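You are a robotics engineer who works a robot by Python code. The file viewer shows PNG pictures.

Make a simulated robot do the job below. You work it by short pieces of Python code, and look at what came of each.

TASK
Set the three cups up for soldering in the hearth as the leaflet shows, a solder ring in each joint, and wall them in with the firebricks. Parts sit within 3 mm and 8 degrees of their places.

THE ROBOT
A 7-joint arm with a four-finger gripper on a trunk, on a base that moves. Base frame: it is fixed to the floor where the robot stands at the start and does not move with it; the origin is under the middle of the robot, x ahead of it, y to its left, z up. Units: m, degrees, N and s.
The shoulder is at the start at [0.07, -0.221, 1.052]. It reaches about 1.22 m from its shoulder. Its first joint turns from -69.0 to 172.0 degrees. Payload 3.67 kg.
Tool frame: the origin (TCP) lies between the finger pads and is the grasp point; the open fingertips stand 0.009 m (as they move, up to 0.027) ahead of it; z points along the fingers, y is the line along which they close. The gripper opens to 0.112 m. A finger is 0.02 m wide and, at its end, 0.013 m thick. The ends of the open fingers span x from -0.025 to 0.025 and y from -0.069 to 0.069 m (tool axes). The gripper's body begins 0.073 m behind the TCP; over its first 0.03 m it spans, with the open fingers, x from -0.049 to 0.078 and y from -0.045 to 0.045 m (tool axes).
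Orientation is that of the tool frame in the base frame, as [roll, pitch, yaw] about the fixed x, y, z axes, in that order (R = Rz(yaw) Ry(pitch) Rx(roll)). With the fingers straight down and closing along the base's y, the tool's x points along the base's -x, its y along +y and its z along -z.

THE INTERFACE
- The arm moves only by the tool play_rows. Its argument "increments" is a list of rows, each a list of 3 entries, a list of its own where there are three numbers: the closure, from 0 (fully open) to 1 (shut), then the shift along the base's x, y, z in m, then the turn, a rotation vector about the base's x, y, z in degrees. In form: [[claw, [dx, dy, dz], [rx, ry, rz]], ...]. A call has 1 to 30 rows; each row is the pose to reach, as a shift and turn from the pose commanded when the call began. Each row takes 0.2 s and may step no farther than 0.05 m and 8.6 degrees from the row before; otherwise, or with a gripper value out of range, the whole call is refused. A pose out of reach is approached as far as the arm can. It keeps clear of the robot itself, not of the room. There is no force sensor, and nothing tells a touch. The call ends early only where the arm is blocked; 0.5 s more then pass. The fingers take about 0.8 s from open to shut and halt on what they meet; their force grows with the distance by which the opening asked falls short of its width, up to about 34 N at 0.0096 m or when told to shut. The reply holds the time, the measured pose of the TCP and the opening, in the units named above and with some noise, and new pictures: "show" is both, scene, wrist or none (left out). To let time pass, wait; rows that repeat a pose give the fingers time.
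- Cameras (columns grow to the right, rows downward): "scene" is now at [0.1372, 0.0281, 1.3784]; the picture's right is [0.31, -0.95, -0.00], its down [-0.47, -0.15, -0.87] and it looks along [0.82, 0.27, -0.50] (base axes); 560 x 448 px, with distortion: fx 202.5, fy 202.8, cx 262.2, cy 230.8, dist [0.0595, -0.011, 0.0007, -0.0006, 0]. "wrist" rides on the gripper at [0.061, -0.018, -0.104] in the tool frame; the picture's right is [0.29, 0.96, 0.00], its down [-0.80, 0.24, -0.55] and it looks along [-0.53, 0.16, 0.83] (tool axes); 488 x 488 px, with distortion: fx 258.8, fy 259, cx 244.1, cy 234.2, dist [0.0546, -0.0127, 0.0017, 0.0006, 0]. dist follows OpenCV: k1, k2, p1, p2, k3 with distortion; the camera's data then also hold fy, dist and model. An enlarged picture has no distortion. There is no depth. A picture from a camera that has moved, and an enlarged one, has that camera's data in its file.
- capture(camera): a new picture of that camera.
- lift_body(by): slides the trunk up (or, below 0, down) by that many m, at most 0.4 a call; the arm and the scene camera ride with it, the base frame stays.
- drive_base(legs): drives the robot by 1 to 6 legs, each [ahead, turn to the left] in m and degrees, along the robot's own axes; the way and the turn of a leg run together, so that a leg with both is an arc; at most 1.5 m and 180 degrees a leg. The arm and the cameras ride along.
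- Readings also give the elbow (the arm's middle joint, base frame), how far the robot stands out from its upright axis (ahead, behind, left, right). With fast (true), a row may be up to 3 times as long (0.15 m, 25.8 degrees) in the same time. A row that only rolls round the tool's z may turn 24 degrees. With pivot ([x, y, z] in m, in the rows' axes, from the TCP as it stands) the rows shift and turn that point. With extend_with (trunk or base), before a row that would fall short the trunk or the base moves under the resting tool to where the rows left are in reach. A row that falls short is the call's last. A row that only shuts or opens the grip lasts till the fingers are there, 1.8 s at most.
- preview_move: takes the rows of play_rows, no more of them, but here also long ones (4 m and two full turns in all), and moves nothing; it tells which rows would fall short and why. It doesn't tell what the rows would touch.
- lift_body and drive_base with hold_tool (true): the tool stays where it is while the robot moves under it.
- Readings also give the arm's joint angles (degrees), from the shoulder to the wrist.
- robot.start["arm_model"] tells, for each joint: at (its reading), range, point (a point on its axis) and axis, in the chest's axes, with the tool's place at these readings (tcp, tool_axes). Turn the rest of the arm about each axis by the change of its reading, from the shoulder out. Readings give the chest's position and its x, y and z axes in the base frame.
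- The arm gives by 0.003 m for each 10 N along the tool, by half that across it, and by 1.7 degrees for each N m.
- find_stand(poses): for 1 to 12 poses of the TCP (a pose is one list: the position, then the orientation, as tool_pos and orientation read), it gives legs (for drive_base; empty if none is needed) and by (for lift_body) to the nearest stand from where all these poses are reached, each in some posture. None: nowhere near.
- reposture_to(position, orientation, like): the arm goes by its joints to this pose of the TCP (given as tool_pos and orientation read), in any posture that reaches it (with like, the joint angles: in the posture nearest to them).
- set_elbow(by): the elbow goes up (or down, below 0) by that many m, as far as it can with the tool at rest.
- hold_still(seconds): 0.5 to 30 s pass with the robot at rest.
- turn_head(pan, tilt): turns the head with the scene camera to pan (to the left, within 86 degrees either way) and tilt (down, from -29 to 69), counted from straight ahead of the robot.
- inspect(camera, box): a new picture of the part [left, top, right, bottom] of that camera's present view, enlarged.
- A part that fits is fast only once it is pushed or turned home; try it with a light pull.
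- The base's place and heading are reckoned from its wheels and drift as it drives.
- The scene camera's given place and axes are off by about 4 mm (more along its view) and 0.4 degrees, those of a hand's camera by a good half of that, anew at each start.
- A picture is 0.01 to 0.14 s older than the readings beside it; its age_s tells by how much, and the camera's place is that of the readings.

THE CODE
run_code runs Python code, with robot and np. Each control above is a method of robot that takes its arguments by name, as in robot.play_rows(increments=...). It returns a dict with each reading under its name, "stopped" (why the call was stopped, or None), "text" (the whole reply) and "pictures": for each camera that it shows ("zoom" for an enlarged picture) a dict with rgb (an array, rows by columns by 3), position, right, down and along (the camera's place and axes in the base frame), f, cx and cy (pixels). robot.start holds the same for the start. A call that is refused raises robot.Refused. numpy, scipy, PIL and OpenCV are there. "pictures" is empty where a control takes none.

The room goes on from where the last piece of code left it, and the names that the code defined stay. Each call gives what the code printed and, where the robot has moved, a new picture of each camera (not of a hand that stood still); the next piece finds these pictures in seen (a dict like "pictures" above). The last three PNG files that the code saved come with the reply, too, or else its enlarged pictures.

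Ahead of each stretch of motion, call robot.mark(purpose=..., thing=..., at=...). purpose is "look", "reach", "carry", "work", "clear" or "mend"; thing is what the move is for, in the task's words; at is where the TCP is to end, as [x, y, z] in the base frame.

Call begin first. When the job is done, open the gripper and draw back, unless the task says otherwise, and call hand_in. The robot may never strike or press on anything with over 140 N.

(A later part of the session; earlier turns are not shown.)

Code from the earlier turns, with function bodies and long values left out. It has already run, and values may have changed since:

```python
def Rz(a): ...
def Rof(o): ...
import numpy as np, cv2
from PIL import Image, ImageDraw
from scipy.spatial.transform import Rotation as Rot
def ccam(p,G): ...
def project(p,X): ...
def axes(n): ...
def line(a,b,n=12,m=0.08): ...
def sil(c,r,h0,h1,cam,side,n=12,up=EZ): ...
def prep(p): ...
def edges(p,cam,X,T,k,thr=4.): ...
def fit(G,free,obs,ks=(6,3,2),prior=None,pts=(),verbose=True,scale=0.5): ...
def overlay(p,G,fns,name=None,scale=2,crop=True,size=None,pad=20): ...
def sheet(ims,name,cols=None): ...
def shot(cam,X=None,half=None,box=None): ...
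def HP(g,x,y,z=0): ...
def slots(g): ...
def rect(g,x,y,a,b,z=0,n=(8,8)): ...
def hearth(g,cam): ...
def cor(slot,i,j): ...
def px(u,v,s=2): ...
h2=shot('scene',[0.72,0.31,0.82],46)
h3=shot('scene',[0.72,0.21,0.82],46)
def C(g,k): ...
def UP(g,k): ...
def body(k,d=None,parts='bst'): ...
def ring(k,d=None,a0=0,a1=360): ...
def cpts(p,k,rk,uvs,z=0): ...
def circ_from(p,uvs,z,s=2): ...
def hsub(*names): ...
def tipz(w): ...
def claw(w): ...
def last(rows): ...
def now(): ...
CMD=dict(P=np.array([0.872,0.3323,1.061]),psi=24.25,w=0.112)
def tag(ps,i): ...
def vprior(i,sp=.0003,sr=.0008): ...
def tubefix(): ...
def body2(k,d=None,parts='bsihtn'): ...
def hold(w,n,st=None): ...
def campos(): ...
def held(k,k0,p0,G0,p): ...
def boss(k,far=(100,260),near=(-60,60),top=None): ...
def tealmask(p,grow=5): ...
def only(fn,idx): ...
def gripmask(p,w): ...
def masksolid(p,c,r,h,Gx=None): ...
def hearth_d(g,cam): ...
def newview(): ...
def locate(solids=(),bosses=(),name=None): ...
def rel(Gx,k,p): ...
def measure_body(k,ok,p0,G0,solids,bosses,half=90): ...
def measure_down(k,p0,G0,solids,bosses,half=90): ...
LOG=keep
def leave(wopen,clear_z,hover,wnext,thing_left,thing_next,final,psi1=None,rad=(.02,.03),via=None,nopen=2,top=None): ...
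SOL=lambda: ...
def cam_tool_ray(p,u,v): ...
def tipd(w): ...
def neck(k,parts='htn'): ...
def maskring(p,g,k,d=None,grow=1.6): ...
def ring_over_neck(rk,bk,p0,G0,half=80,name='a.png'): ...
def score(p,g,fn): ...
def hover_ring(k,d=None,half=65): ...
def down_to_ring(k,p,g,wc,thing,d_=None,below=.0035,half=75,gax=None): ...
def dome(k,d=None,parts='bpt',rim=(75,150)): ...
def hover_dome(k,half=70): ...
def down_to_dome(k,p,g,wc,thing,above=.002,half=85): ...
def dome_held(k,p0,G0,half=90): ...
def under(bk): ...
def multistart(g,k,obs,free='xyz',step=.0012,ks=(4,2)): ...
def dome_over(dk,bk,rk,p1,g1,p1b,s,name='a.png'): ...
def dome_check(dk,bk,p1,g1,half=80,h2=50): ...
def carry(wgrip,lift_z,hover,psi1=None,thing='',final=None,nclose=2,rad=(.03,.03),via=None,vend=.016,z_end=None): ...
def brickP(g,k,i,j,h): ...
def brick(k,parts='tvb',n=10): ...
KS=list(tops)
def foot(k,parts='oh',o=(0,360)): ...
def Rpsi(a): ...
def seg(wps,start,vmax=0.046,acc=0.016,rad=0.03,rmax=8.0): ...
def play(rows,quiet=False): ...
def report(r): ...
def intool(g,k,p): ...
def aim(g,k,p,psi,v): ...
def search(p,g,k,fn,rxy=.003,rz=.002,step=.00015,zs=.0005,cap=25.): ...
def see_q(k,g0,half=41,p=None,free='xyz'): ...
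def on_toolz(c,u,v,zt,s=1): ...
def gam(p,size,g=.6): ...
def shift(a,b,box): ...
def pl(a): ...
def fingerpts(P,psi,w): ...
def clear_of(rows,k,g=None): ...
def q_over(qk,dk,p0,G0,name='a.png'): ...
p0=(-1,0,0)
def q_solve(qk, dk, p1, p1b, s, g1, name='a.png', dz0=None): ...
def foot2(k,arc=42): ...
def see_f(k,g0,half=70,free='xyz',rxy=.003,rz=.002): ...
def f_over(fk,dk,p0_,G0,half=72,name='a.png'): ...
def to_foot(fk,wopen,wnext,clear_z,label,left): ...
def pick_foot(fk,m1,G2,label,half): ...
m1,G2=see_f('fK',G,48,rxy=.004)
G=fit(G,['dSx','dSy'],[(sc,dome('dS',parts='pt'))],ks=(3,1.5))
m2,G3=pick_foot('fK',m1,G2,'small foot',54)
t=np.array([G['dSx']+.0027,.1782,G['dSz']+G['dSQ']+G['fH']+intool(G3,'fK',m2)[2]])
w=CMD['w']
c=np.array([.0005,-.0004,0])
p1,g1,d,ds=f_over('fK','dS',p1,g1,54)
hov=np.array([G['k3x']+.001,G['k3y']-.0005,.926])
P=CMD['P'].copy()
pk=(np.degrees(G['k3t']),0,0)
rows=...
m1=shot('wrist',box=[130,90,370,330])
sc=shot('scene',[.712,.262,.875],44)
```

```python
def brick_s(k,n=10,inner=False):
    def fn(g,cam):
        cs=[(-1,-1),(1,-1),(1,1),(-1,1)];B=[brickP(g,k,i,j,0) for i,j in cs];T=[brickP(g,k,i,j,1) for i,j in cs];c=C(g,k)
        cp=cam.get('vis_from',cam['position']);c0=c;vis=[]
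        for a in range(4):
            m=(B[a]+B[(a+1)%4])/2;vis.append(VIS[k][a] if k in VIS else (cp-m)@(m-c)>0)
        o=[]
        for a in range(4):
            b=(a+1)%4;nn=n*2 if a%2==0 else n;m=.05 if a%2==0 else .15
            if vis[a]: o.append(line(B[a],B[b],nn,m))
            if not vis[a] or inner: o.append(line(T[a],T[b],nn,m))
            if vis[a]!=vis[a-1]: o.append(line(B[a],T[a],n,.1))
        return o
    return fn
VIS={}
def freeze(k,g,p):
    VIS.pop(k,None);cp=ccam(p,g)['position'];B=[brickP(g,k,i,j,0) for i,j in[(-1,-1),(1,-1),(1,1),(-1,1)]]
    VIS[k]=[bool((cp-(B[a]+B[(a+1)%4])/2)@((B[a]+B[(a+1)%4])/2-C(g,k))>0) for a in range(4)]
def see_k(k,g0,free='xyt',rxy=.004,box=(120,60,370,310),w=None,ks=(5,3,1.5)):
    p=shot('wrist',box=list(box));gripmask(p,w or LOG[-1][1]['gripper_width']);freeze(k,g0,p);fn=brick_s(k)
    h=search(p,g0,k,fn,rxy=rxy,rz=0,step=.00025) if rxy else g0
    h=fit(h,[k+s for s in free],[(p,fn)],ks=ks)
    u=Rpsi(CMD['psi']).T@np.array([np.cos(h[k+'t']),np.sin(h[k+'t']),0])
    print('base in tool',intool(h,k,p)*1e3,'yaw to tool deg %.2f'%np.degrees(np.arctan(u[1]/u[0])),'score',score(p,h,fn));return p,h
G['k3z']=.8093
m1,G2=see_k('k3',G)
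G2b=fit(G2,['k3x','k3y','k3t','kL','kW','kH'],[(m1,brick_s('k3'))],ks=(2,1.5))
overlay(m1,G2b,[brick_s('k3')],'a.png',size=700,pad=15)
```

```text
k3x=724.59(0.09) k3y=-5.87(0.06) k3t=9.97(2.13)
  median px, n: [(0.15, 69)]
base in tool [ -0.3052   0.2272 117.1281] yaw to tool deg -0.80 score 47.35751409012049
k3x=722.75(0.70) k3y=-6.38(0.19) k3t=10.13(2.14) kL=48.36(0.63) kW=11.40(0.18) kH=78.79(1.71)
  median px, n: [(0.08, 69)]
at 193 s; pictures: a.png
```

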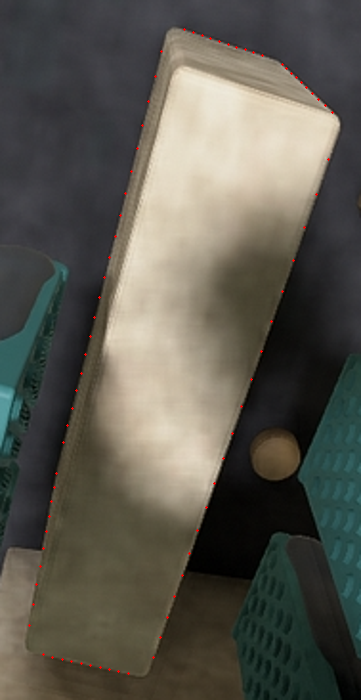

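```python
G['sD']=.012
fl=lambda g,cam:[line(HP(g,g['sx']+g['sW'],y-.045,-g['sD']),HP(g,g['sx']+g['sW'],y+.045,-g['sD']),15) for y in(-g['sp'],0,g['sp'])]
G=fit(G,['sD'],[(h2,fl),(h3,fl)],ks=(4,2,1.5))
def slotC(s): x,y,a,b=slots(G)[s];return HP(G,x,y,-G['sD'])
def slotT(s): return G['ha']+(np.pi/2 if s[0]=='B' else 0)
def cup_clear(rows):
    best=1
    for w,P,psi in rows:
        tz=tipz(w);L=[[x*a,s*(w/2+y),tz-h] for x in np.linspace(-1,1,11) for s in(-1,1) for a,y,h in[(.025,.0135,h_) for h_ in np.arange(0,.04,.004)]+[(.0275,.013+.009*np.cos(t_),.049+.009*np.sin(t_)) for t_ in np.linspace(-1.2,1.2,7)]+[(.028,.021+(h_-.049)/.055*(.016-w/2),h_) for h_ in np.arange(.058,.1,.004)]]
        X=P+np.array(L)@Rpsi(psi).T
        for bk,dk,fk in(('bL','dL','fL'),('bM','dM','fM'),('bS','dS','fK')):
            zd=G[dk+'z'];zf=zd+.0241+.003+.0209;rho=np.hypot(X[:,0]-G[dk+'x']-.0005,X[:,1]-G[dk+'y'])
            for R,z0,z1 in((G[bk+'R']+.0005,.8,zd+.009),(G[bk+'R']*.7,.8,zd+.02),(G[fk+'R'],zf-.004,zf)):
                best=min(best,np.hypot(np.maximum(rho-R,0),np.maximum(np.maximum(z0-X[:,2],X[:,2]-z1),0)).min())
    return round(best*1e3,1)
def down_to_brick(k,m1,G2,label,vx=0.):
    psi=(np.degrees(G2[k+'t'])+.2,0,0) if abs(G2[k+'t'])<.8 else (np.degrees(G2[k+'t'])-180+.2,0,0)
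    v=np.array([vx,0,.079]);t=aim(G2,k,m1,psi,v);w=CMD['w']
    robot.mark(purpose='reach',thing=label,at=[float(x) for x in t])
    play(seg([(t+[0,0,.015],psi,w,.016),(t,psi,w,.012)],now(),rad=.003,acc=.012))
    m2,G3=see_k(k,G2,box=(110,60,390,340),rxy=.003);e=intool(G3,k,m2)-v;print(e*1e3)
    assert abs(e[1])<.002 and abs(e[0])<.003
    return m2,G3
m2,G3=down_to_brick('k3',m1,G2,'first firebrick')
r=play(hold(.014,3))
m3,G4=see_k('k3',G3,free='xytab',box=(110,60,390,340),rxy=.002)
overlay(m3,G4,[brick_s('k3')],'a.png',size=600,pad=15)
print(slotC('SL'))
```

```text
sD=15.64(0.10)
  median px, n: [(0.05, 44), (0.07, 37)]
t 193.6 cmd [ 0.7261 -0.0086  0.8879] psi [0.7711 0.     0.    ] | read-cmd mm [-0.9 -0.4  0.3] deg [0.2  0.2  0.23] | width 0.0396 asked 0.0400 | q [157.5, 7.3, -47.4, 133.0, 25.0, -28.9, -45.6]
k3x=723.82(0.09) k3y=-6.95(0.07) k3t=9.86(2.51)
  median px, n: [(0.28, 45)]
base in tool [ 1.2211  0.9006 78.63  ] yaw to tool deg 0.21 score 28.156254195391163
[ 1.2211  0.9006 -0.37  ]
t 194.6 cmd [ 0.7261 -0.0086  0.8879] psi [0.7711 0.     0.    ] | read-cmd mm [-1.8  0.4  0.4] deg [0.2  0.2  0.23] | width 0.0241 asked 0.0140 | q [157.5, 7.3, -47.3, 133.0, 25.0, -29.0, -45.5]
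k3x=724.66(0.10) k3y=-6.13(0.37) k3t=11.94(11.10) k3a=3.83(3.24) k3b=0.92(3.10)
  median px, n: [(0.2, 30)]
base in tool [ 1.5848  0.5239 78.3291] yaw to tool deg 0.09 score 23.20450019931918
[0.7196 0.4052 0.8049]
at 195 s; pictures: scene, wrist, a.png
```

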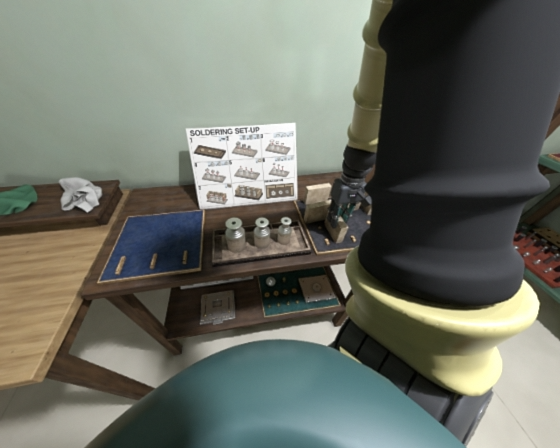

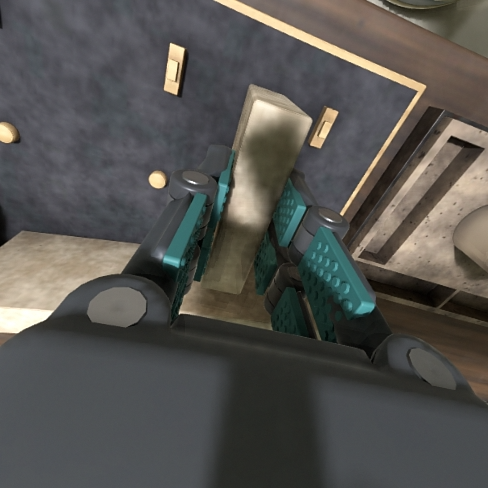

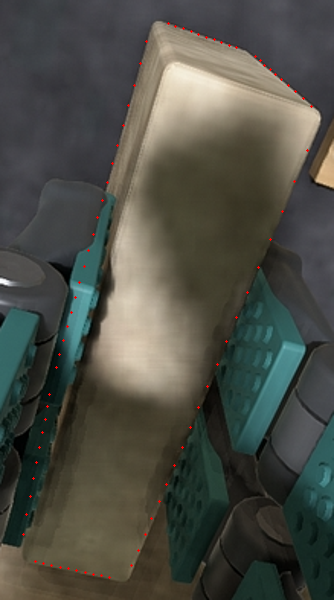

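```python
def slot_target(s,v):
    psi=(np.degrees(slotT(s))-(180 if s[0]=='B' else 0),0,0)
    return slotC(s)-Rpsi(psi)@v+[.0018,-.001,0],psi
vk=np.array([.0014,.0003,.0786]);t,psi=slot_target('SL',vk);print(t,psi)
P=CMD['P'].copy();w=CMD['w'];hv=t+[0,0,G['sD']+.004]
rows=seg([(P+[0,0,.012],CMD['psi'],w,.02),(np.r_[P[:2],1.028],CMD['psi'],w),(np.r_[t[0],t[1]+.004,1.028],psi,w),(hv+[0,.002,.03],psi,w,.03),(hv+[0,0,.008],psi,w,.014),(hv,psi,w,.006)],now(),rad=[.003,.06,.022,.003,.001])
def brick_cup_clear(rows,v):
    best=1
    for w_,P_,ps_ in rows:
        L=np.array([[x,y,0] for x in np.linspace(-.05,.05,21) for y in(-.012,0,.012)])+v;X=P_+L@Rpsi(ps_).T
        for bk,dk,fk in(('bL','dL','fL'),('bM','dM','fM'),('bS','dS','fK')):
            zf=G[dk+'z']+.048;rho=np.hypot(X[:,0]-G[dk+'x'],X[:,1]-G[dk+'y'])
            best=min(best,np.hypot(np.maximum(rho-G[bk+'R'],0),np.maximum(X[:,2]-zf,0)).min())
    return round(best*1e3,1)
print(len(rows),'finger-cup',cup_clear(rows),'brick-cup',brick_cup_clear(rows,vk),'seated closed/open',cup_clear([(.024,t-[.0018,-.001,0],psi)]),cup_clear([(.029,t-[.0018,-.002,-dz_],psi) for dz_ in np.arange(0,.08,.004)]))
robot.mark(purpose='carry',thing='first firebrick to the left slot',at=[float(x) for x in t])
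assert brick_cup_clear(rows,vk)>10 and cup_clear(rows)>2.5
r=play(rows)
def slot_lines(s,sides=(0,1,2,3)):
    def fn(g,cam):
        x,y,a,b=slots(g)[s];P=[HP(g,x-a,y-b),HP(g,x+a,y-b),HP(g,x+a,y+b),HP(g,x-a,y+b)]
        return [line(P[i],P[(i+1)%4],max(8,int(np.linalg.norm(P[i]-P[(i+1)%4])/0.003)),0.06) for i in sides]
    return fn
def maskbrick(p,g,k,grow=3):
    cam=ccam(p,g);X=np.array([brickP(g,k,i,j,h) for i in(-1,1) for j in(-1,1) for h in(0,1)])
    m=np.zeros(p['rgb'].shape[:2],np.uint8)
    if ((X-cam['position'])@cam['along']).min()>.005: cv2.fillConvexPoly(m,cv2.convexHull(np.clip(project(cam,X),-5000,5000).astype(np.int32)),1)
    m=cv2.dilate(m,np.ones((2*grow+1,)*2))>0;p['mask']=m|p['mask'] if p.get('mask') is not None else m
pa=shot('wrist',box=[205,55,325,175]);pb=shot('wrist',box=[0,0,488,330]);s=shot('scene',slotC('SL')+[0,0,.03],36)
sheet([gam(pa,600,.85),Image.fromarray(s['rgb']).resize((755,600),Image.BICUBIC)],'a.png')
```

```text
[0.7228 0.4039 0.8835] (np.float64(-1.250632064151167), 0, 0)
20 finger-cup 8.6 brick-cup 20.1 seated closed/open 4.0 3.0
t 197.5 cmd [0.7228 0.4039 0.9031] psi [-1.2506  0.      0.    ] | read-cmd mm [   1.9 -184.8  123.2] deg [-0.   -0.1   1.05] | width 0.0241 asked 0.0140 | q [169.5, -15.5, -26.6, 131.6, 25.3, -48.4, -17.6]
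at 198 s; pictures: scene, wrist, a.png
```

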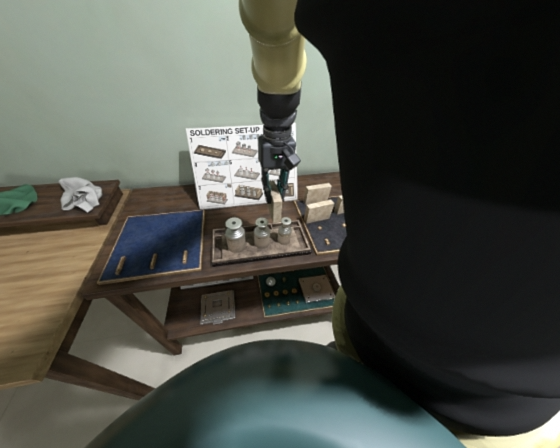

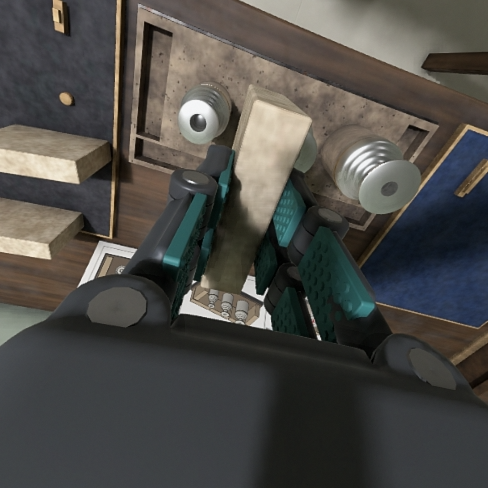

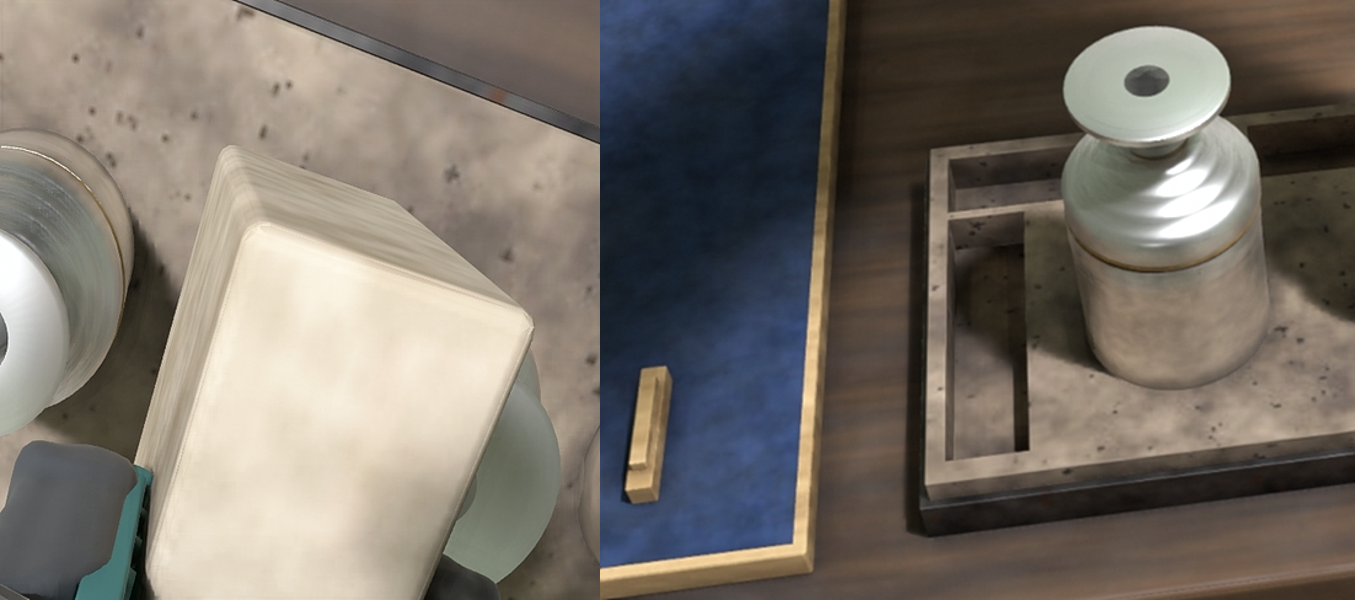

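```python
print(r['text'])
for i,x in enumerate(rows): print(i,x[1],x[2][0].round(2),end=' | ')
Image.new('RGB',(8,8)).save('a.png')
```

```text
time_s: 197.5
tool_pos: [0.7247, 0.2191, 1.0263]
orientation: [180.0, 0.1, 179.8]
gripper_width: 0.0241
joint angles: [169.5, -15.5, -26.6, 131.6, 25.3, -48.4, -17.6]
elbow: [0.3521, 0.321, 1.5435]
out of reach, approached as far as the arm can: row 10 (row 10: the arm would meet the robot's body; short by 0.032 m and 0.0 degrees)
joints allow a turn about the tool's z of: [0.0, -150.0]
trunk travel left (down, up): [-0.5, 0.34]
robot x, y, heading: [0.1425, 0.3299, 24.1]
stands out: [0.559, 0.28, 0.3, 0.411]
chest position: [0.1387, 0.3295, 1.0519]
chest axes: [[0.9118, 0.4105, -0.0002], [-0.4105, 0.9118, 0.0004], [0.0004, -0.0003, 1.0]]
head pan, tilt: [-34.0, 46.0]
0 [ 0.7261 -0.0086  0.8954] 0.77 | 1 [ 0.7261 -0.0086  0.9177] 0.77 | 2 [ 0.7261 -0.0086  0.9548] 0.77 | 3 [ 0.7261 -0.0032  0.9984] 0.75 | 4 [0.7258 0.0296 1.0255] 0.59 | 5 [0.7255 0.0737 1.028 ] 0.37 | 6 [0.7251 0.118  1.028 ] 0.16 | 7 [0.7248 0.1622 1.028 ] -0.06 | 8 [0.7244 0.2065 1.028 ] -0.27 | 9 [0.7241 0.2508 1.028 ] -0.49 | 10 [0.7237 0.295  1.028 ] -0.7 | 11 [0.7234 0.3393 1.028 ] -0.92 | 12 [0.723  0.3835 1.028 ] -1.13 | 13 [0.7228 0.4074 1.0076] -1.25 | 14 [0.7228 0.4069 0.9787] -1.25 | 15 [0.7228 0.4063 0.9499] -1.25 | 16 [0.7228 0.4056 0.9296] -1.25 | 17 [0.7228 0.4044 0.9162] -1.25 | 18 [0.7228 0.4039 0.9078] -1.25 | 19 [0.7228 0.4039 0.9031] -1.25 |
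at 198 s; pictures: a.png
```

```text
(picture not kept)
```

```python
print(robot.preview_move(increments=[[claw(.014),[0,0,0],[0,0,0]]])['text'])
cur=np.array(r['tool_pos'])
def pv(pts,dz=0):
    return robot.preview_move(increments=[[claw(.014),[float(x) for x in np.array(p)-cur-[0,0,dz]],[0,0,0]] for p in pts])['text']
pts=[[.7237,.295,1.028],[.7228,.405,1.028],[.7228,.404,.884]]
print(pv(pts))
for dz in(.08,.12,.16): print(dz,pv([cur]+pts,dz))
print('behind the cups',pv([[.80,.26,1.02],[.80,.40,1.0],[.7228,.405,.97],[.7228,.404,.884]]))
Image.new('RGB',(8,8)).save('a.png')
```

```text
every row is in reach
would fall short: row 1, 2, 3 (row 1: the arm would meet the robot's body; short by 0.074 m and 0.0 degrees; another posture of the arm reaches the last pose; with extend_with the robot looks for a place from which the rows are in reach)
0.08 every row is in reach
0.12 every row is in reach
0.16 every row is in reach
behind the cups every row is in reach
at 198 s; pictures: scene, wrist, a.png
```

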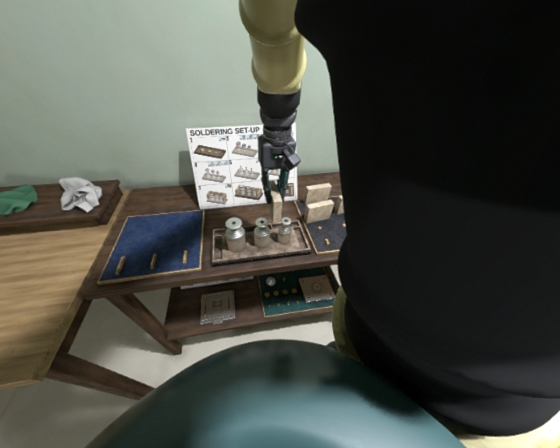

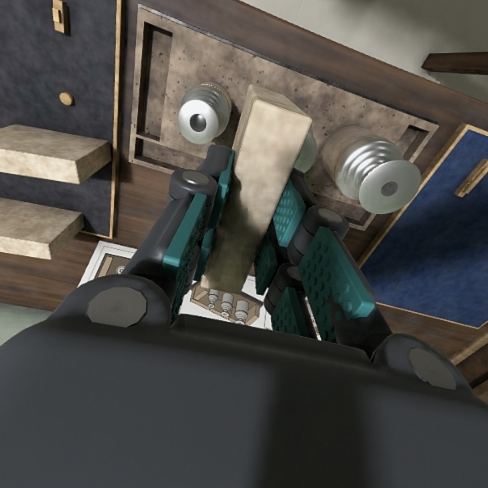

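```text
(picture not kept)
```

```python
CMD.update(P=np.array([.7243,.2188,1.028]),psi=pl(-.49))
def incs(ch):
    Rc=Rpsi(CMD['psi'])
    return [[claw(w),[float(x) for x in P-CMD['P']],[float(x) for x in Rot.from_matrix(Rpsi(psi)@Rc.T).as_rotvec(degrees=True)]] for w,P,psi in ch]
def reach_ok(rows):
    ch=rows if len(rows)<=30 else rows[::2]+[rows[-1]]
    tx=robot.preview_move(increments=incs(ch))['text'];return tx.startswith('every row'),tx
def play(rows,quiet=False):
    ok,tx=reach_ok(rows);assert ok,tx
    for i in range(0,len(rows),30):
        ch=rows[i:i+30];r=robot.play_rows(increments=incs(ch))
        CMD.update(P=np.array(ch[-1][1]),psi=pl(ch[-1][2]),w=ch[-1][0])
        LOG.append((dict(CMD),{k:v for k,v in r.items() if k!='pictures'}))
        if r['stopped'] or 'out of reach' in r['text']: print('STOPPED',r['text']);raise RuntimeError('stopped')
    if not quiet: report(r)
    return r
w=CMD['w']
for bow in(.775,.79,.81):
    rows=seg([([bow,.27,1.024],psi,w),([bow-.005,.39,1.012],psi,w),([t[0]+.004,t[1]+.004,.975],psi,w,.035),(hv+[0,.002,.03],psi,w,.025),(hv+[0,0,.008],psi,w,.014),(hv,psi,w,.006)],now(),rad=[.04,.03,.015,.003,.001])
    ok,tx=reach_ok(rows);print(bow,tx,cup_clear(rows),brick_cup_clear(rows,vk))
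    if ok: break
assert ok and brick_cup_clear(rows,vk)>10 and cup_clear(rows)>2.5
r=play(rows)
pa=shot('wrist',box=[205,55,325,175]);s=shot('scene',slotC('SL')+[0,0,.03],36)
sheet([gam(pa,600,.85),Image.fromarray(s['rgb']).resize((755,600),Image.BICUBIC)],'a.png')
```

```text
0.775 every row is in reach 8.6 7.6
Traceback (most recent call last):
  File "code114", line 22, in <module>
    assert ok and brick_cup_clear(rows,vk)>10 and cup_clear(rows)>2.5
           ^^^^^^^^^^^^^^^^^^^^^^^^^^^^^^^^^^^^^^^^^^^^^^^^^^^^^^^^^^
AssertionError
at 198 s; pictures: scene, wrist
```

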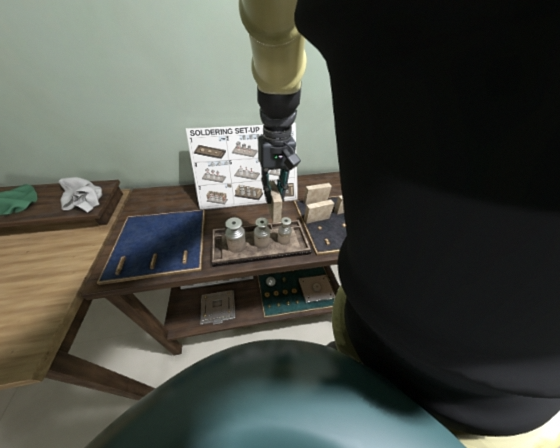

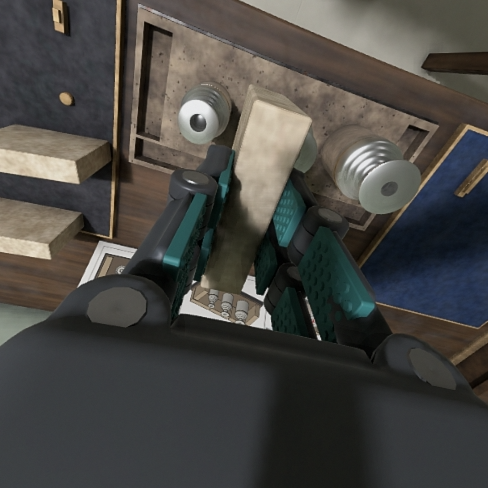

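```python
for bow in(.78,.795,.81):
    rows=seg([([bow,.27,1.028],psi,w),([bow-.005,.40,1.026],psi,w),([t[0]+.004,t[1]+.005,.975],psi,w,.035),(hv+[0,.002,.03],psi,w,.025),(hv+[0,0,.008],psi,w,.014),(hv,psi,w,.006)],now(),rad=[.04,.025,.015,.003,.001])
    ok,tx=reach_ok(rows);print(bow,tx,cup_clear(rows),brick_cup_clear(rows,vk))
    if ok: break
assert ok and brick_cup_clear(rows,vk)>12 and cup_clear(rows)>2.5
r=play(rows)
pa=shot('wrist',box=[205,55,325,175]);s=shot('scene',slotC('SL')+[0,0,.03],36)
sheet([gam(pa,600,.85),Image.fromarray(s['rgb']).resize((755,600),Image.BICUBIC)],'a.png')
```

```text
0.78 every row is in reach 8.6 18.9
t 200.7 cmd [0.7228 0.4039 0.9031] psi [-1.2506  0.      0.    ] | read-cmd mm [-0.3  0.7  0.1] deg [-0.1   0.    0.15] | width 0.0241 asked 0.0140 | q [159.0, -10.2, 0.8, 128.4, 17.7, -31.5, 14.6]
at 201 s; pictures: scene, wrist, a.png
```

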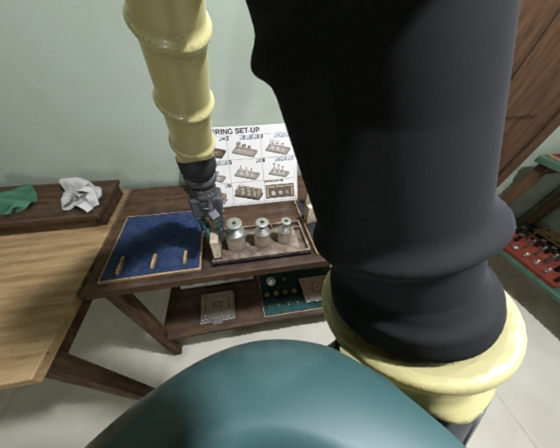

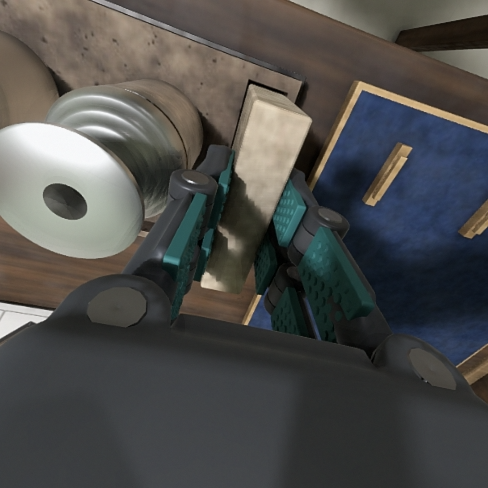

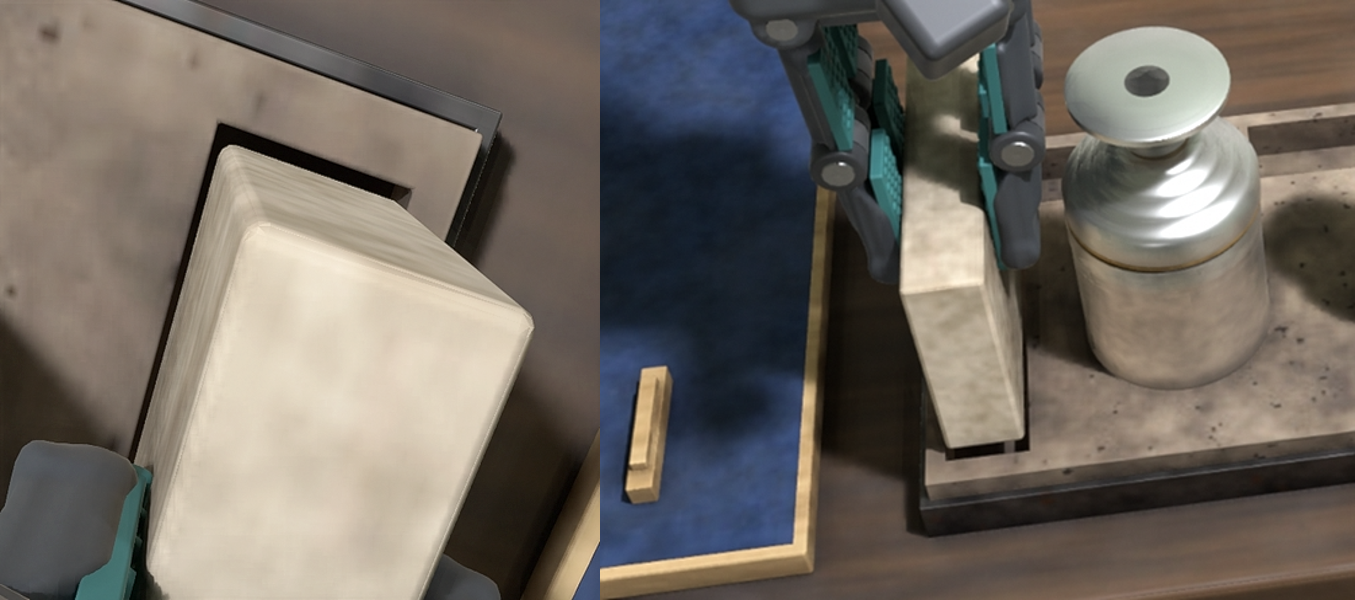

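```python
def k_over(k,sl,p0_,G0,name='a.png',zfix=None):
    pa=shot('wrist',box=[205,55,325,175]);pb=shot('wrist',box=[110,60,390,340]);w_=LOG[-1][1]['gripper_width']
    gripmask(pb,w_);pa.pop('mask',None);tealmask(pa,3)
    g={**G,**held(k,k,p0_,G0,pb)}
    c0=ccam(p0_,G0);c1=ccam(pb,G);A=np.stack([c1[a] for a in('right','down','along')],1)@np.stack([c0[a] for a in('right','down','along')],1).T
    e=A@np.array([np.cos(G0[k+'t']),np.sin(G0[k+'t']),0]);g[k+'t']=np.arctan2(e[1],e[0])
    freeze(k,g,pa);fb=brick_s(k,14)
    g=fit(g,[k+s_ for s_ in 'xyt'],[(pa,fb),(pb,fb)],ks=(5,3),verbose=0)
    g=fit(g,[k+s_ for s_ in 'xytab'],[(pa,fb),(pb,fb)],ks=(2.5,1.5))
    for p in(pa,pb): maskbrick(p,g,k,2)
    fs=slot_lines(sl)
    g.update(ox=0,oy=0,oz=0,ot=0)
    def fo(g_,cam):
        c=slotC(sl);Rr=Rz(np.degrees(g_['ot']))
        return [((X-c)@Rr.T+c+C(g_,'o'),T@Rr.T) for X,T in fs(G,cam)]
    g=search(pa,g,'o',fo,rxy=.003,rz=0);g=fit(g,['ox','oy'],[(pa,fo)],ks=(4,2),verbose=0);g=fit(g,['ox','oy','ot'],[(pa,fo)],ks=(2,1.5))
    d=slotC(sl)+C(g,'o')-C(g,k);dt=(slotT(sl)+g['ot']-g[k+'t']+np.pi/2)%np.pi-np.pi/2
    print('slot floor - brick base (mm)',d*1e3,'turn deg %.2f'%np.degrees(dt),'base in tool',intool(g,k,pb)*1e3)
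    # gaps at the near end
    Rt=Rpsi(CMD['psi']);sg=np.sign(np.array([np.cos(g[k+'t']),np.sin(g[k+'t']),0])@Rt[:,0]);de=Rt.T@d;print(' offset in tool axes: along %.2f across %.2f ; across at the near end %.2f'%(de[0]*1e3,de[1]*1e3,(de[1]-dt*.05)*1e3))
    sheet([overlay(pa,g,[fb,fo],size=560,crop=False),overlay(pb,g,[fb,fo],size=560,crop=False)],name)
    return pb,g,d,dt
p1,g1,d,dt=k_over('k3','SL',m3,G4)
s.pop('mask',None);tealmask(s,2);VIS.pop('k3')
h={**G,**{'k3'+a:g1['k3'+a] for a in 'xyztab'}};h['k3z']=CMD['P'][2]-.0786+.0002;freeze('k3',h,s)
h=search(s,h,'k3',brick('k3','vb'),rxy=.003,rz=0);h=fit(h,['k3x','k3y'],[(s,brick('k3','vb'))],ks=(3,1.5));print('scene',(slotC('SL')-C(h,'k3'))*1e3)
```

```text
k3x=721.53(0.03) k3y=404.32(0.11) k3t=-23.97(3.30) k3a=3.24(1.18) k3b=6.10(0.94)
  median px, n: [(0.12, 40), (0.31, 42)]
ox=1.35(0.05) oy=-0.75(0.10) ot=1.25(3.39)
  median px, n: [(0.06, 22)]
slot floor - brick base (mm) [ -0.5393   0.1784 -18.7618] turn deg 0.19 base in tool [ 1.2572 -0.8268 78.3842]
 offset in tool axes: along 0.54 across 0.17 ; across at the near end -0.00
k3x=720.00(0.22) k3y=405.23(0.08)
  median px, n: [(0.15, 38)]
scene [ -0.3581   0.0046 -19.8425]
at 201 s; pictures: a.png
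```

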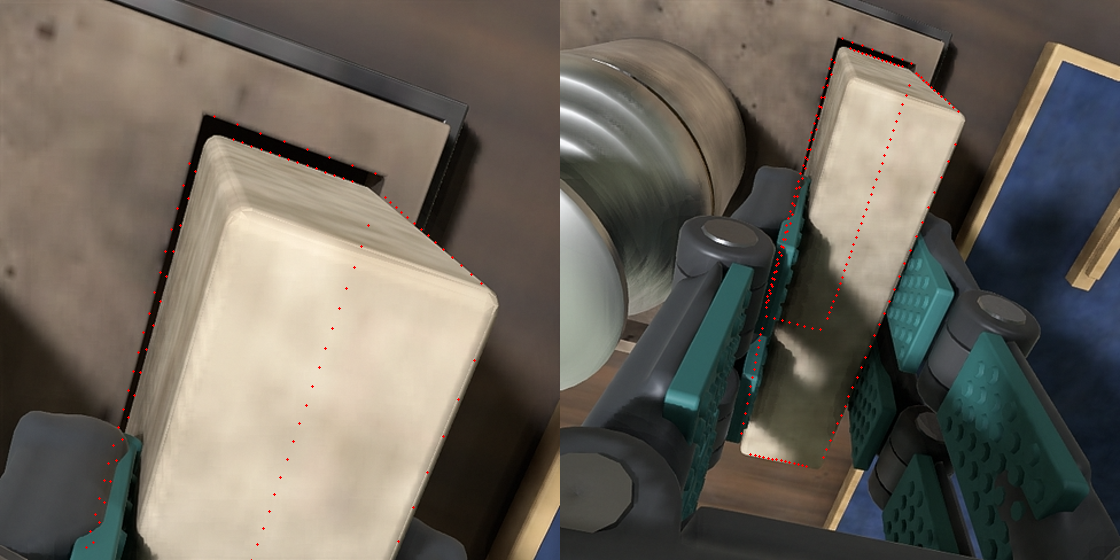

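```python
def k_down(c,dt,dz):
    P=CMD['P'].copy();w=CMD['w'];ps_=pl(CMD['psi'])+[np.degrees(dt),0,0];c=np.r_[c,0]
    return play(seg([(P+c+[0,0,-.0025],ps_,w,.003),(P+c+[0,0,-.007],ps_,w,.003),(P+c+[0,0,dz],ps_,w,.006)],now(),acc=.005,rad=.0007))
r=k_down([-.0002,.0002],dt*.5,-.0203)
pa=shot('wrist',box=[205,55,325,175]);s=shot('scene',slotC('SL')+[0,0.02,.045],36)
sheet([gam(pa,445,.85),s],'a.png')
```

```text
t 202.0 cmd [0.7226 0.4041 0.8828] psi [-1.1534  0.      0.    ] | read-cmd mm [-0.   2.3  1.8] deg [0.   0.1  0.05] | width 0.0241 asked 0.0140 | q [157.0, -9.8, 1.0, 128.7, 18.0, -29.2, 14.4]
at 202 s; pictures: scene, wrist, a.png
```

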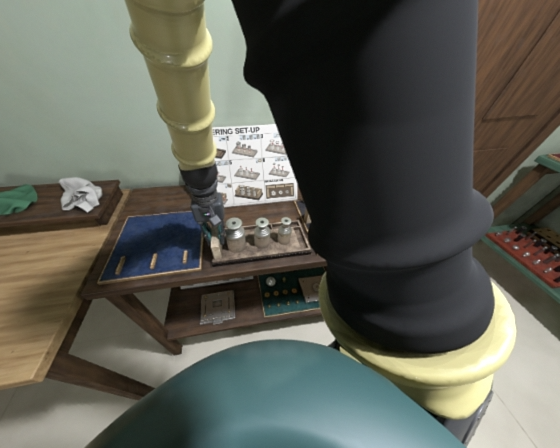

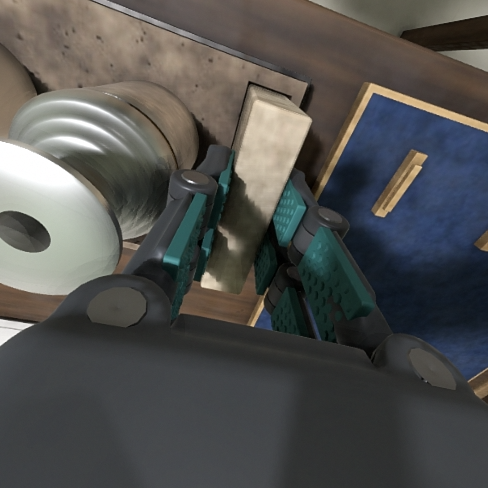

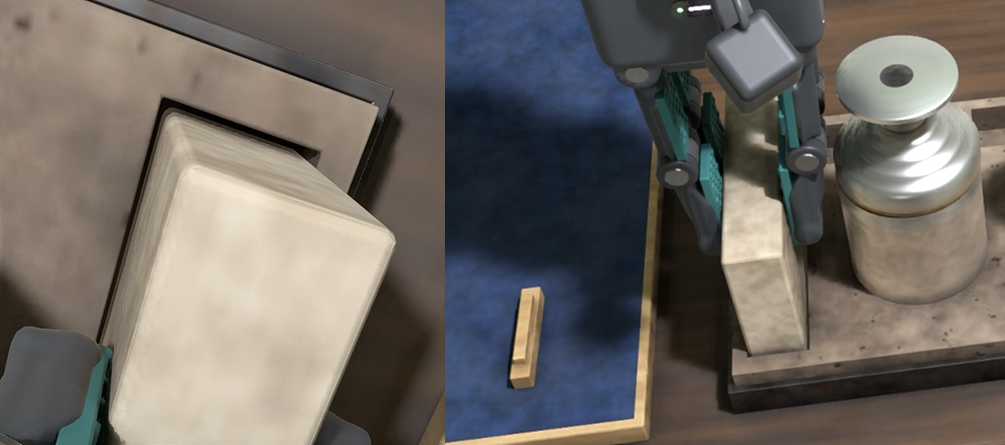

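```python
for k in('k1','k2','k4','k5'): G[k+'x']+=.0015;G[k+'y']+=.0012;G[k+'z']=.8093
c=slotC('SL');G.update(k3x=c[0],k3y=c[1],k3z=c[2],k3t=slotT('SL'),k3a=0,k3b=0)
def kpsi(k): return (np.degrees(G[k+'t'])-(180 if G[k+'t']>.8 else 0),0,0)
P=CMD['P'].copy();ps_=CMD['psi'];pk=kpsi('k2');hov=np.array([G['k2x']+.0012,G['k2y']-.001,.926])
robot.mark(purpose='reach',thing='second firebrick (after letting go of the first)',at=[hov[0],hov[1],.889])
rows=hold(.029,2)+seg([(P+[0,.001,.008],ps_,.029,.012),(P+[0,.001,.028],ps_,.029,.02),(P+[.01,.012,.06],ps_,.029),([.785,.40,.972],(-10,0,0),.029),([.80,.25,.972],(-45,0,0),.040),(np.r_[hov[:2],.96],pk,.040),(hov+[0,0,.006],pk,.040,.02),(hov,pk,.040,.008)],(P,ps_,.029),rad=[.002,.004,.02,.04,.05,.016,.001])
print(len(rows),'cups',cup_clear(rows),'bricks',[clear_of(rows[-12:],k) for k in('k1','k2','k4')]);assert cup_clear(rows)>1.5
r=play(rows)
m1,G2=see_k('k2',G)
sc=shot('scene',[.712,.33,.86],44)
sheet([overlay(m1,G2,[brick_s('k2')],size=445,crop=False),sc],'a.png')
```

```text
19 cups 1.8 bricks [np.float64(60.6), np.float64(17.4), np.float64(63.4)]
t 206.9 cmd [0.8058 0.0238 0.926 ] psi [-83.031   0.      0.   ] | read-cmd mm [0.3 1.4 1.2] deg [ 0.01 -0.1  -0.17] | width 0.0395 asked 0.0400 | q [153.6, 2.6, -44.2, 123.6, 27.1, -38.2, 43.8]
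k2x=802.78(0.06) k2y=24.52(0.09) k2t=1688.97(2.23)
  median px, n: [(0.19, 64)]
base in tool [ -0.4917  -2.6292 115.428 ] yaw to tool deg 0.20 score 46.104789266263296
at 207 s; pictures: scene, wrist, a.png
```

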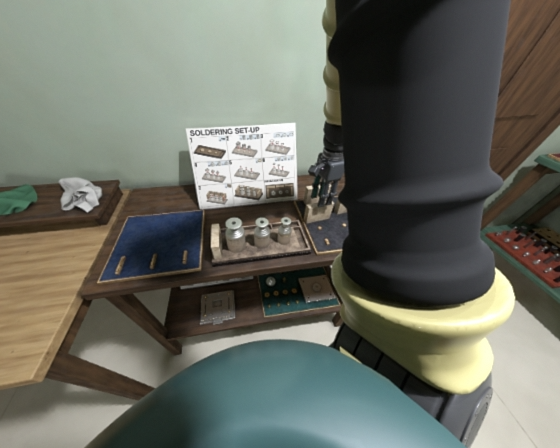

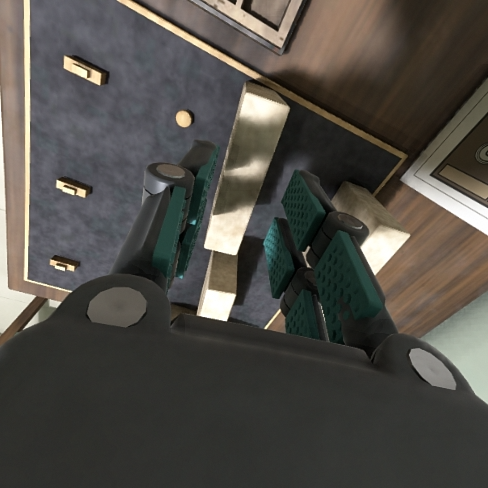

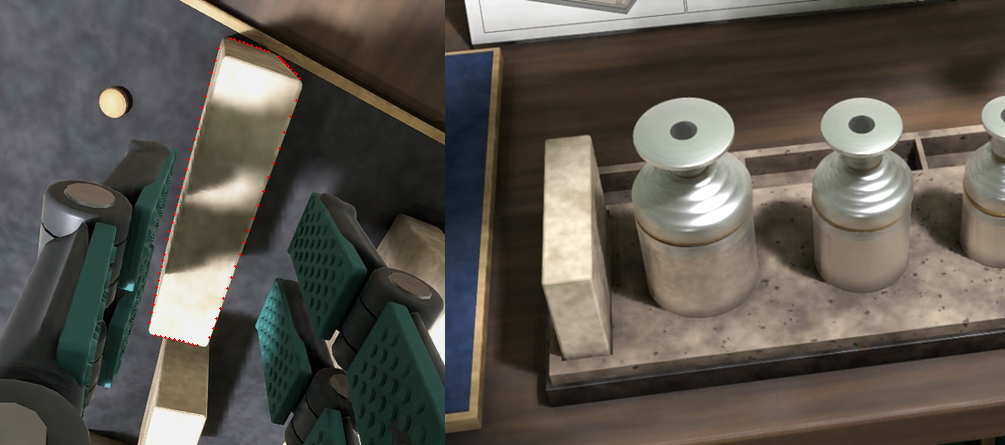

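```python
def grip_and_carry(k,sl,m2,G3,label,via,lift=.04,vx=None):
    v=intool(G3,k,m2);v[1]=0;v[2]=.0786
    t,psi=slot_target(sl,v);t[1]+=.0002;hv=t+[0,0,G['sD']+.004];P=CMD['P'].copy();w=.014
    robot.mark(purpose='carry',thing=label,at=[float(x) for x in t])
    wps=[(P+[0,0,.012],CMD['psi'],w,.02),(P+[0,0,lift],CMD['psi'],w)]+[(x,psi,w) for x in via(hv)]+[(hv+[0,0,.02],psi,w,.035),(hv+[0,0,.006],psi,w,.012),(hv,psi,w,.006)]
    rows=hold(w,3)+seg(wps,(P,CMD['psi'],w),rad=[.003,.014]+[.04]*len(via(hv))+[.008,.001])
    real=[(.024,b,c) for a,b,c in rows]
    bb=[brick_brick(real,v,o) for o in KS if o!=k]
    print(len(rows),'finger-cup',cup_clear(real),'brick-cup',brick_cup_clear(real,v),'brick-brick',bb,'finger-brick',[clear_of(real,o) for o in KS if o!=k])
    assert cup_clear(real)>3 and brick_cup_clear(real,v)>10 and min(bb)>3
    return play(rows)
def brick_brick(rows,v,k):
    best=1;L=np.array([[x,y,z] for x in np.linspace(-.05,.05,21) for y in(-.012,.012) for z in(0,-.037,-.074)])+v
    for w_,P_,ps_ in rows:
        X=P_-[.0018,-.001,0]+L@Rpsi(ps_).T-C(G,k);c,s=np.cos(G[k+'t']),np.sin(G[k+'t'])
        d=np.c_[np.abs(X[:,0]*c+X[:,1]*s)-G['kL'],np.abs(-X[:,0]*s+X[:,1]*c)-G['kW'],X[:,2]-G['kH']]
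        best=min(best,np.where((d>0).any(1),np.linalg.norm(np.maximum(d,0),axis=1),d.max(1)).min())
    return float(round(best*1e3,1))
m2,G3=down_to_brick('k2',m1,G2,'second firebrick')
r=grip_and_carry('k2','B3',m2,G3,'second firebrick to the right back slot',lambda hv:[])
p1,g1,d,dt=k_over('k2','B3',m2,G3)
```

```text
t 208.2 cmd [0.8033 0.0229 0.8896] psi [-83.029   0.      0.   ] | read-cmd mm [-0.2  0.6  0.6] deg [ 0.02 -0.2  -0.17] | width 0.0395 asked 0.0400 | q [151.6, 5.3, -42.6, 124.6, 28.2, -33.6, 42.7]
k2x=803.09(0.09) k2y=23.36(0.09) k2t=1690.73(3.35)
  median px, n: [(0.47, 44)]
base in tool [-0.5667 -0.107  80.2273] yaw to tool deg 0.10 score 20.706666167286592
[-0.5667 -0.107   1.2273]
12 finger-cup 25.5 brick-cup 39.8 brick-brick [81.9, 186.3, 37.0, 151.1] finger-brick [np.float64(64.3), np.float64(211.6), np.float64(60.7), np.float64(173.0)]
t 211.9 cmd [0.783  0.1553 0.9031] psi [-91.2506   0.       0.    ] | read-cmd mm [-0.8  0.9  1.2] deg [-0.   -0.1   0.15] | width 0.0241 asked 0.0140 | q [151.8, -8.3, -33.8, 129.3, 38.0, -36.7, 55.5]
k2x=783.78(0.10) k2y=155.06(0.04) k2t=1548.65(2.83) k2a=-1.21(0.95) k2b=-8.62(1.22)
  median px, n: [(0.16, 41), (0.29, 43)]
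ox=1.69(0.10) oy=2.02(0.05) ot=1.72(3.40)
  median px, n: [(0.07, 22)]
slot floor - brick base (mm) [ -0.9208   2.4668 -19.582 ] turn deg 0.12 base in tool [-0.0257  0.1706 80.3638]
 offset in tool axes: along 2.45 across -0.97 ; across at the near end -1.08
at 212 s; pictures: scene, wrist, a.png
```

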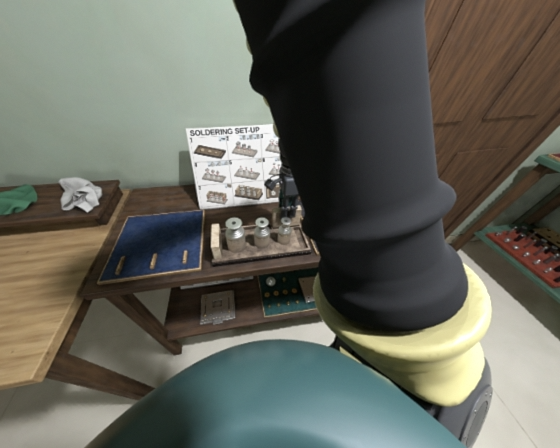

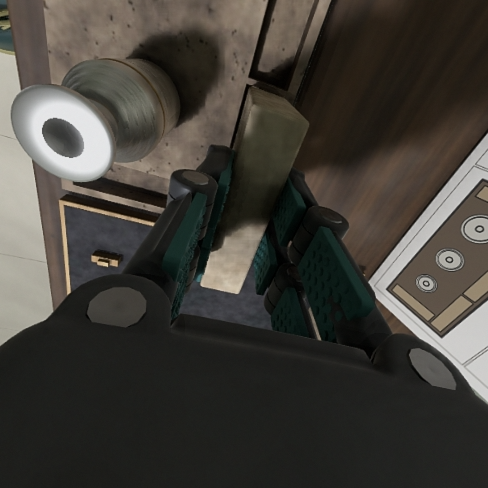

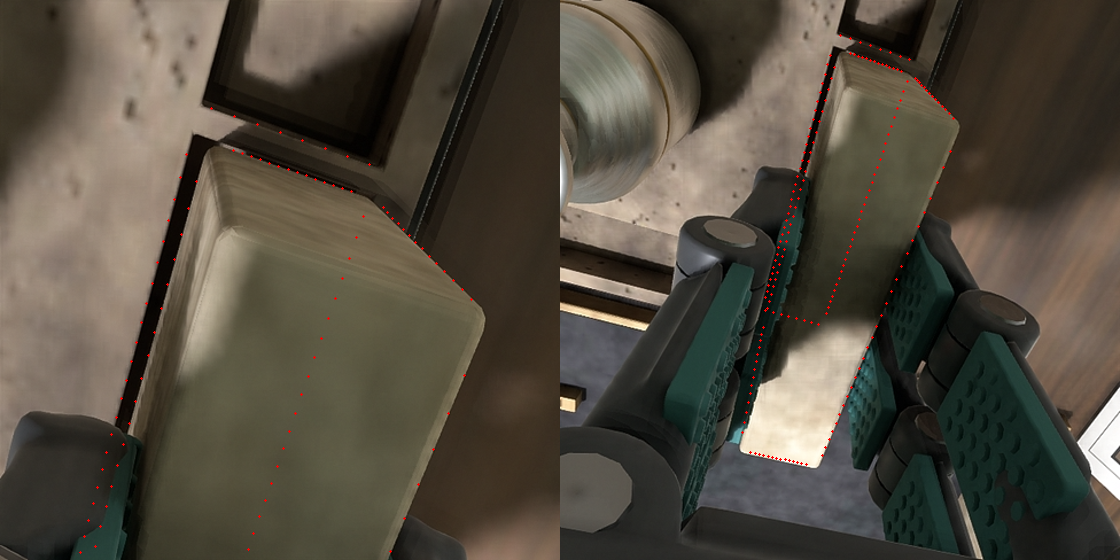

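```python
import inspect as _i
print({k:(round(v,4) if isinstance(v,float) else v) for k,v in G.items()})
print(CMD)
from PIL import Image
Image.new('RGB',(8,8)).save('a.png')
```

```text
{'hx': np.float64(0.73), 'hy': np.float64(0.2618), 'ha': np.float64(-0.0218), 'hz': np.float64(0.8205), 'hA': 0.072, 'hB': 0.161, 'sL': np.float64(0.0509), 'sW': np.float64(0.0129), 'sx': 0.0535, 'sp': np.float64(0.1051), 'ex': np.float64(-0.0135), 'ey': np.float64(0.1432), 'rLx': np.float64(0.7062), 'rLy': np.float64(0.7024), 'rLz': np.float64(0.8187), 'rLR': np.float64(0.0285), 'rLt': 0.0015, 'rMx': np.float64(0.7041), 'rMy': np.float64(0.6074), 'rMz': np.float64(0.8187), 'rMR': np.float64(0.0246), 'rMt': np.float64(0.0015), 'rSx': np.float64(0.7022), 'rSy': np.float64(0.5124), 'rSz': np.float64(0.8186), 'rSR': np.float64(0.0206), 'rSt': np.float64(0.0015), 'bLx': np.float64(0.7134), 'bLy': np.float64(0.343), 'bLz': np.float64(0.8205), 'bLR': np.float64(0.0297), 'bLT': np.float64(0.0653), 'bLN': np.float64(0.0258), 'bLI': np.float64(0.025), 'bLH': np.float64(0.0569), 'bMx': np.float64(0.7109), 'bMy': np.float64(0.2567), 'bMz': np.float64(0.8205), 'bMR': np.float64(0.0257), 'bMT': np.float64(0.0575), 'bMN': np.float64(0.0221), 'bMI': np.float64(0.0209), 'bMH': np.float64(0.0499), 'bSx': np.float64(0.7104), 'bSy': np.float64(0.1794), 'bSz': np.float64(0.8205), 'bSR': np.float64(0.0219), 'bST': np.float64(0.049), 'bSN': np.float64(0.0181), 'bSI': np.float64(0.017), 'bSH': np.float64(0.0414), 'bossH': np.float64(0.008), 'oLx': 0.7134, 'oLy': np.float64(0.3424), 'oLR': np.float64(0.0258), 'oMx': np.float64(0.7115), 'oMy': np.float64(0.257), 'oMR': np.float64(0.0222), 'oSx': np.float64(0.7098), 'oSy': np.float64(0.18), 'oSR': np.float64(0.0181), 'w0': np.float64(0.0001), 's0': np.float64(0.0008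), 'w1': np.float64(-0.0004), 's1': np.float64(-0.0005), 'w2': np.float64(-0.0004), 's2': np.float64(0.0011), 'w3': np.float64(-0.003), 's3': np.float64(-0.0043), 'w4': np.float64(0.0011), 's4': np.float64(0.0047), 'w5': np.float64(-0.0024), 's5': np.float64(0.0049), 'bL0x': np.float64(0.7879), 'bL0y': np.float64(0.5186), 'bL0z': np.float64(0.8088), 'v1_0': np.float64(-0.0002), 'v1_1': np.float64(0.0003), 'v1_2': np.float64(-0.0005), 'v1_3': np.float64(0.0002), 'v1_4': np.float64(-0.0), 'v1_5': np.float64(0.0002), 'bLB': np.float64(0.0292), 'bLJ': np.float64(0.0557), 'bSJ': np.float64(0.0398), 'bSB': np.float64(0.021), 'v2_0': np.float64(0.0002), 'v2_1': np.float64(-0.0003), 'v2_2': np.float64(0.0004), 'v2_3': np.float64(-0.0), 'v2_4': np.float64(-0.0003), 'v2_5': np.float64(-0.0002), 'v3_0': np.float64(-0.0012), 'v3_1': np.float64(0.0001), 'v3_2': np.float64(0.0), 'v3_3': np.float64(-0.0002), 'v3_4': np.float64(0.001), 'v3_5': np.float64(-0.0011), 'v11_0': np.float64(-0.0011), 'v11_1': np.float64(-0.0016), 'v11_2': np.float64(0.0002), 'v11_3': np.float64(0.0003), 'v11_4': np.float64(0.0005), 'v11_5': np.float64(-0.0018), 'bMJ': np.float64(0.0484), 'bMB': np.float64(0.0252), 'v14_0': np.float64(-0.0014), 'v14_1': np.float64(-0.0009), 'v14_2': np.float64(0.0003), 'v14_3': np.float64(0.0004), 'v14_4': np.float64(0.0008), 'v14_5': np.float64(0.0006), 'v15_0': np.float64(0.0001), 'v15_1': np.float64(0.0002), 'v15_2': np.float64(0.0), 'v15_3': np.float64(0.0002), 'v15_4': np.float64(0.0005), 'v15_5': np.float64(-0.0002), 'v18_0': np.float64(-0.0001), 'v18_1': np.float64(0.0005), 'v18_2': np.float64(-0.0009), 'v18_3': np.float64(0.0002), 'v18_4': np.float64(0.0), 'v18_5': np.float64(0.0001), 'v19_0': np.float64(-0.0), 'v19_1': np.float64(-0.0005), 'v19_2': np.float64(0.0), 'v19_3':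 np.float64(0.0), 'v19_4': np.float64(-0.0), 'v19_5': np.float64(0.0002), 'dE': 0.0088, 'dP': 0.006, 'dMx': np.float64(0.7093), 'dMy': np.float64(0.2566), 'dMz': np.float64(0.8727), 'dMR': np.float64(0.0258), 'dMQ': 0.0353, 'dMZ': 0.0241, 'dLx': np.float64(0.7129), 'dLy': np.float64(0.3426), 'dLz': np.float64(0.8805), 'dLR': np.float64(0.0299), 'dLQ': 0.0353, 'dLZ': 0.0241, 'dSx': np.float64(0.7099), 'dSy': np.float64(0.1798), 'dSz': np.float64(0.8645), 'dSR': 0.0218, 'dSQ': 0.0353, 'dSZ': 0.0241, 'kL': np.float64(0.0498), 'kW': np.float64(0.0119), 'kH': np.float64(0.074), 'k1x': np.float64(0.9126), 'k1y': np.float64(-0.0103), 'k1z': 0.8093, 'k1t': np.float64(1.6337), 'k2x': np.float64(0.8046), 'k2y': np.float64(0.0248), 'k2z': 0.8093, 'k2t': np.float64(1.6924), 'k3x': np.float64(0.7196), 'k3y': np.float64(0.4052), 'k3z': np.float64(0.8049), 'k3t': np.float64(-0.0218), 'k4x': np.float64(0.8335), 'k4y': np.float64(-0.1105), 'k4z': 0.8093, 'k4t': np.float64(1.7293), 'k5x': np.float64(0.8401), 'k5y': np.float64(-0.1933), 'k5z': 0.8093, 'k5t': np.float64(-0.0525), 'qR': 0.0081, 'qt': 0.0015, 'q1x': np.float64(0.6833), 'q1y': np.float64(0.0294), 'q1z': 0.8186, 'q2x': np.float64(0.6813), 'q2y': np.float64(-0.0644), 'q2z': 0.8186, 'q3x': np.float64(0.6782), 'q3y': np.float64(-0.1584), 'q3z': 0.8186, 'fI': np.float64(0.0065), 'fH': np.float64(0.0209), 'fS': np.float64(0.0098), 'fLx': np.float64(0.7452), 'fLy': np.float64(-0.1039), 'fLz': 0.8305, 'fLR': np.float64(0.0239), 'fMx': np.float64(0.7173), 'fMy': np.float64(-0.1821), 'fMz': 0.8305, 'fMR': 0.0199, 'fKx': np.float64(0.67), 'fKy': np.float64(-0.1099), 'fKz': 0.8305, 'fKR': 0.0159, 'dLa': 0, 'dLb': 0, 'dMa': 0, 'dMb': 0, 'dSa': 0, 'dSb': 0, 'fB': np.float64(0.0066), 'sD': np.float64(0.0156), 'k3a': 0, 'k3b': 0}
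{'P': array([0.783 , 0.1553, 0.9031]), 'psi': array([-91.2506,   0.    ,   0.    ]), 'w': np.float64(0.014)}
at 212 s; pictures: a.png
```

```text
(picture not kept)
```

```python
Image.new('RGB',(8,8)).save('a.png')
```

```text
at 212 s; pictures: a.png
```

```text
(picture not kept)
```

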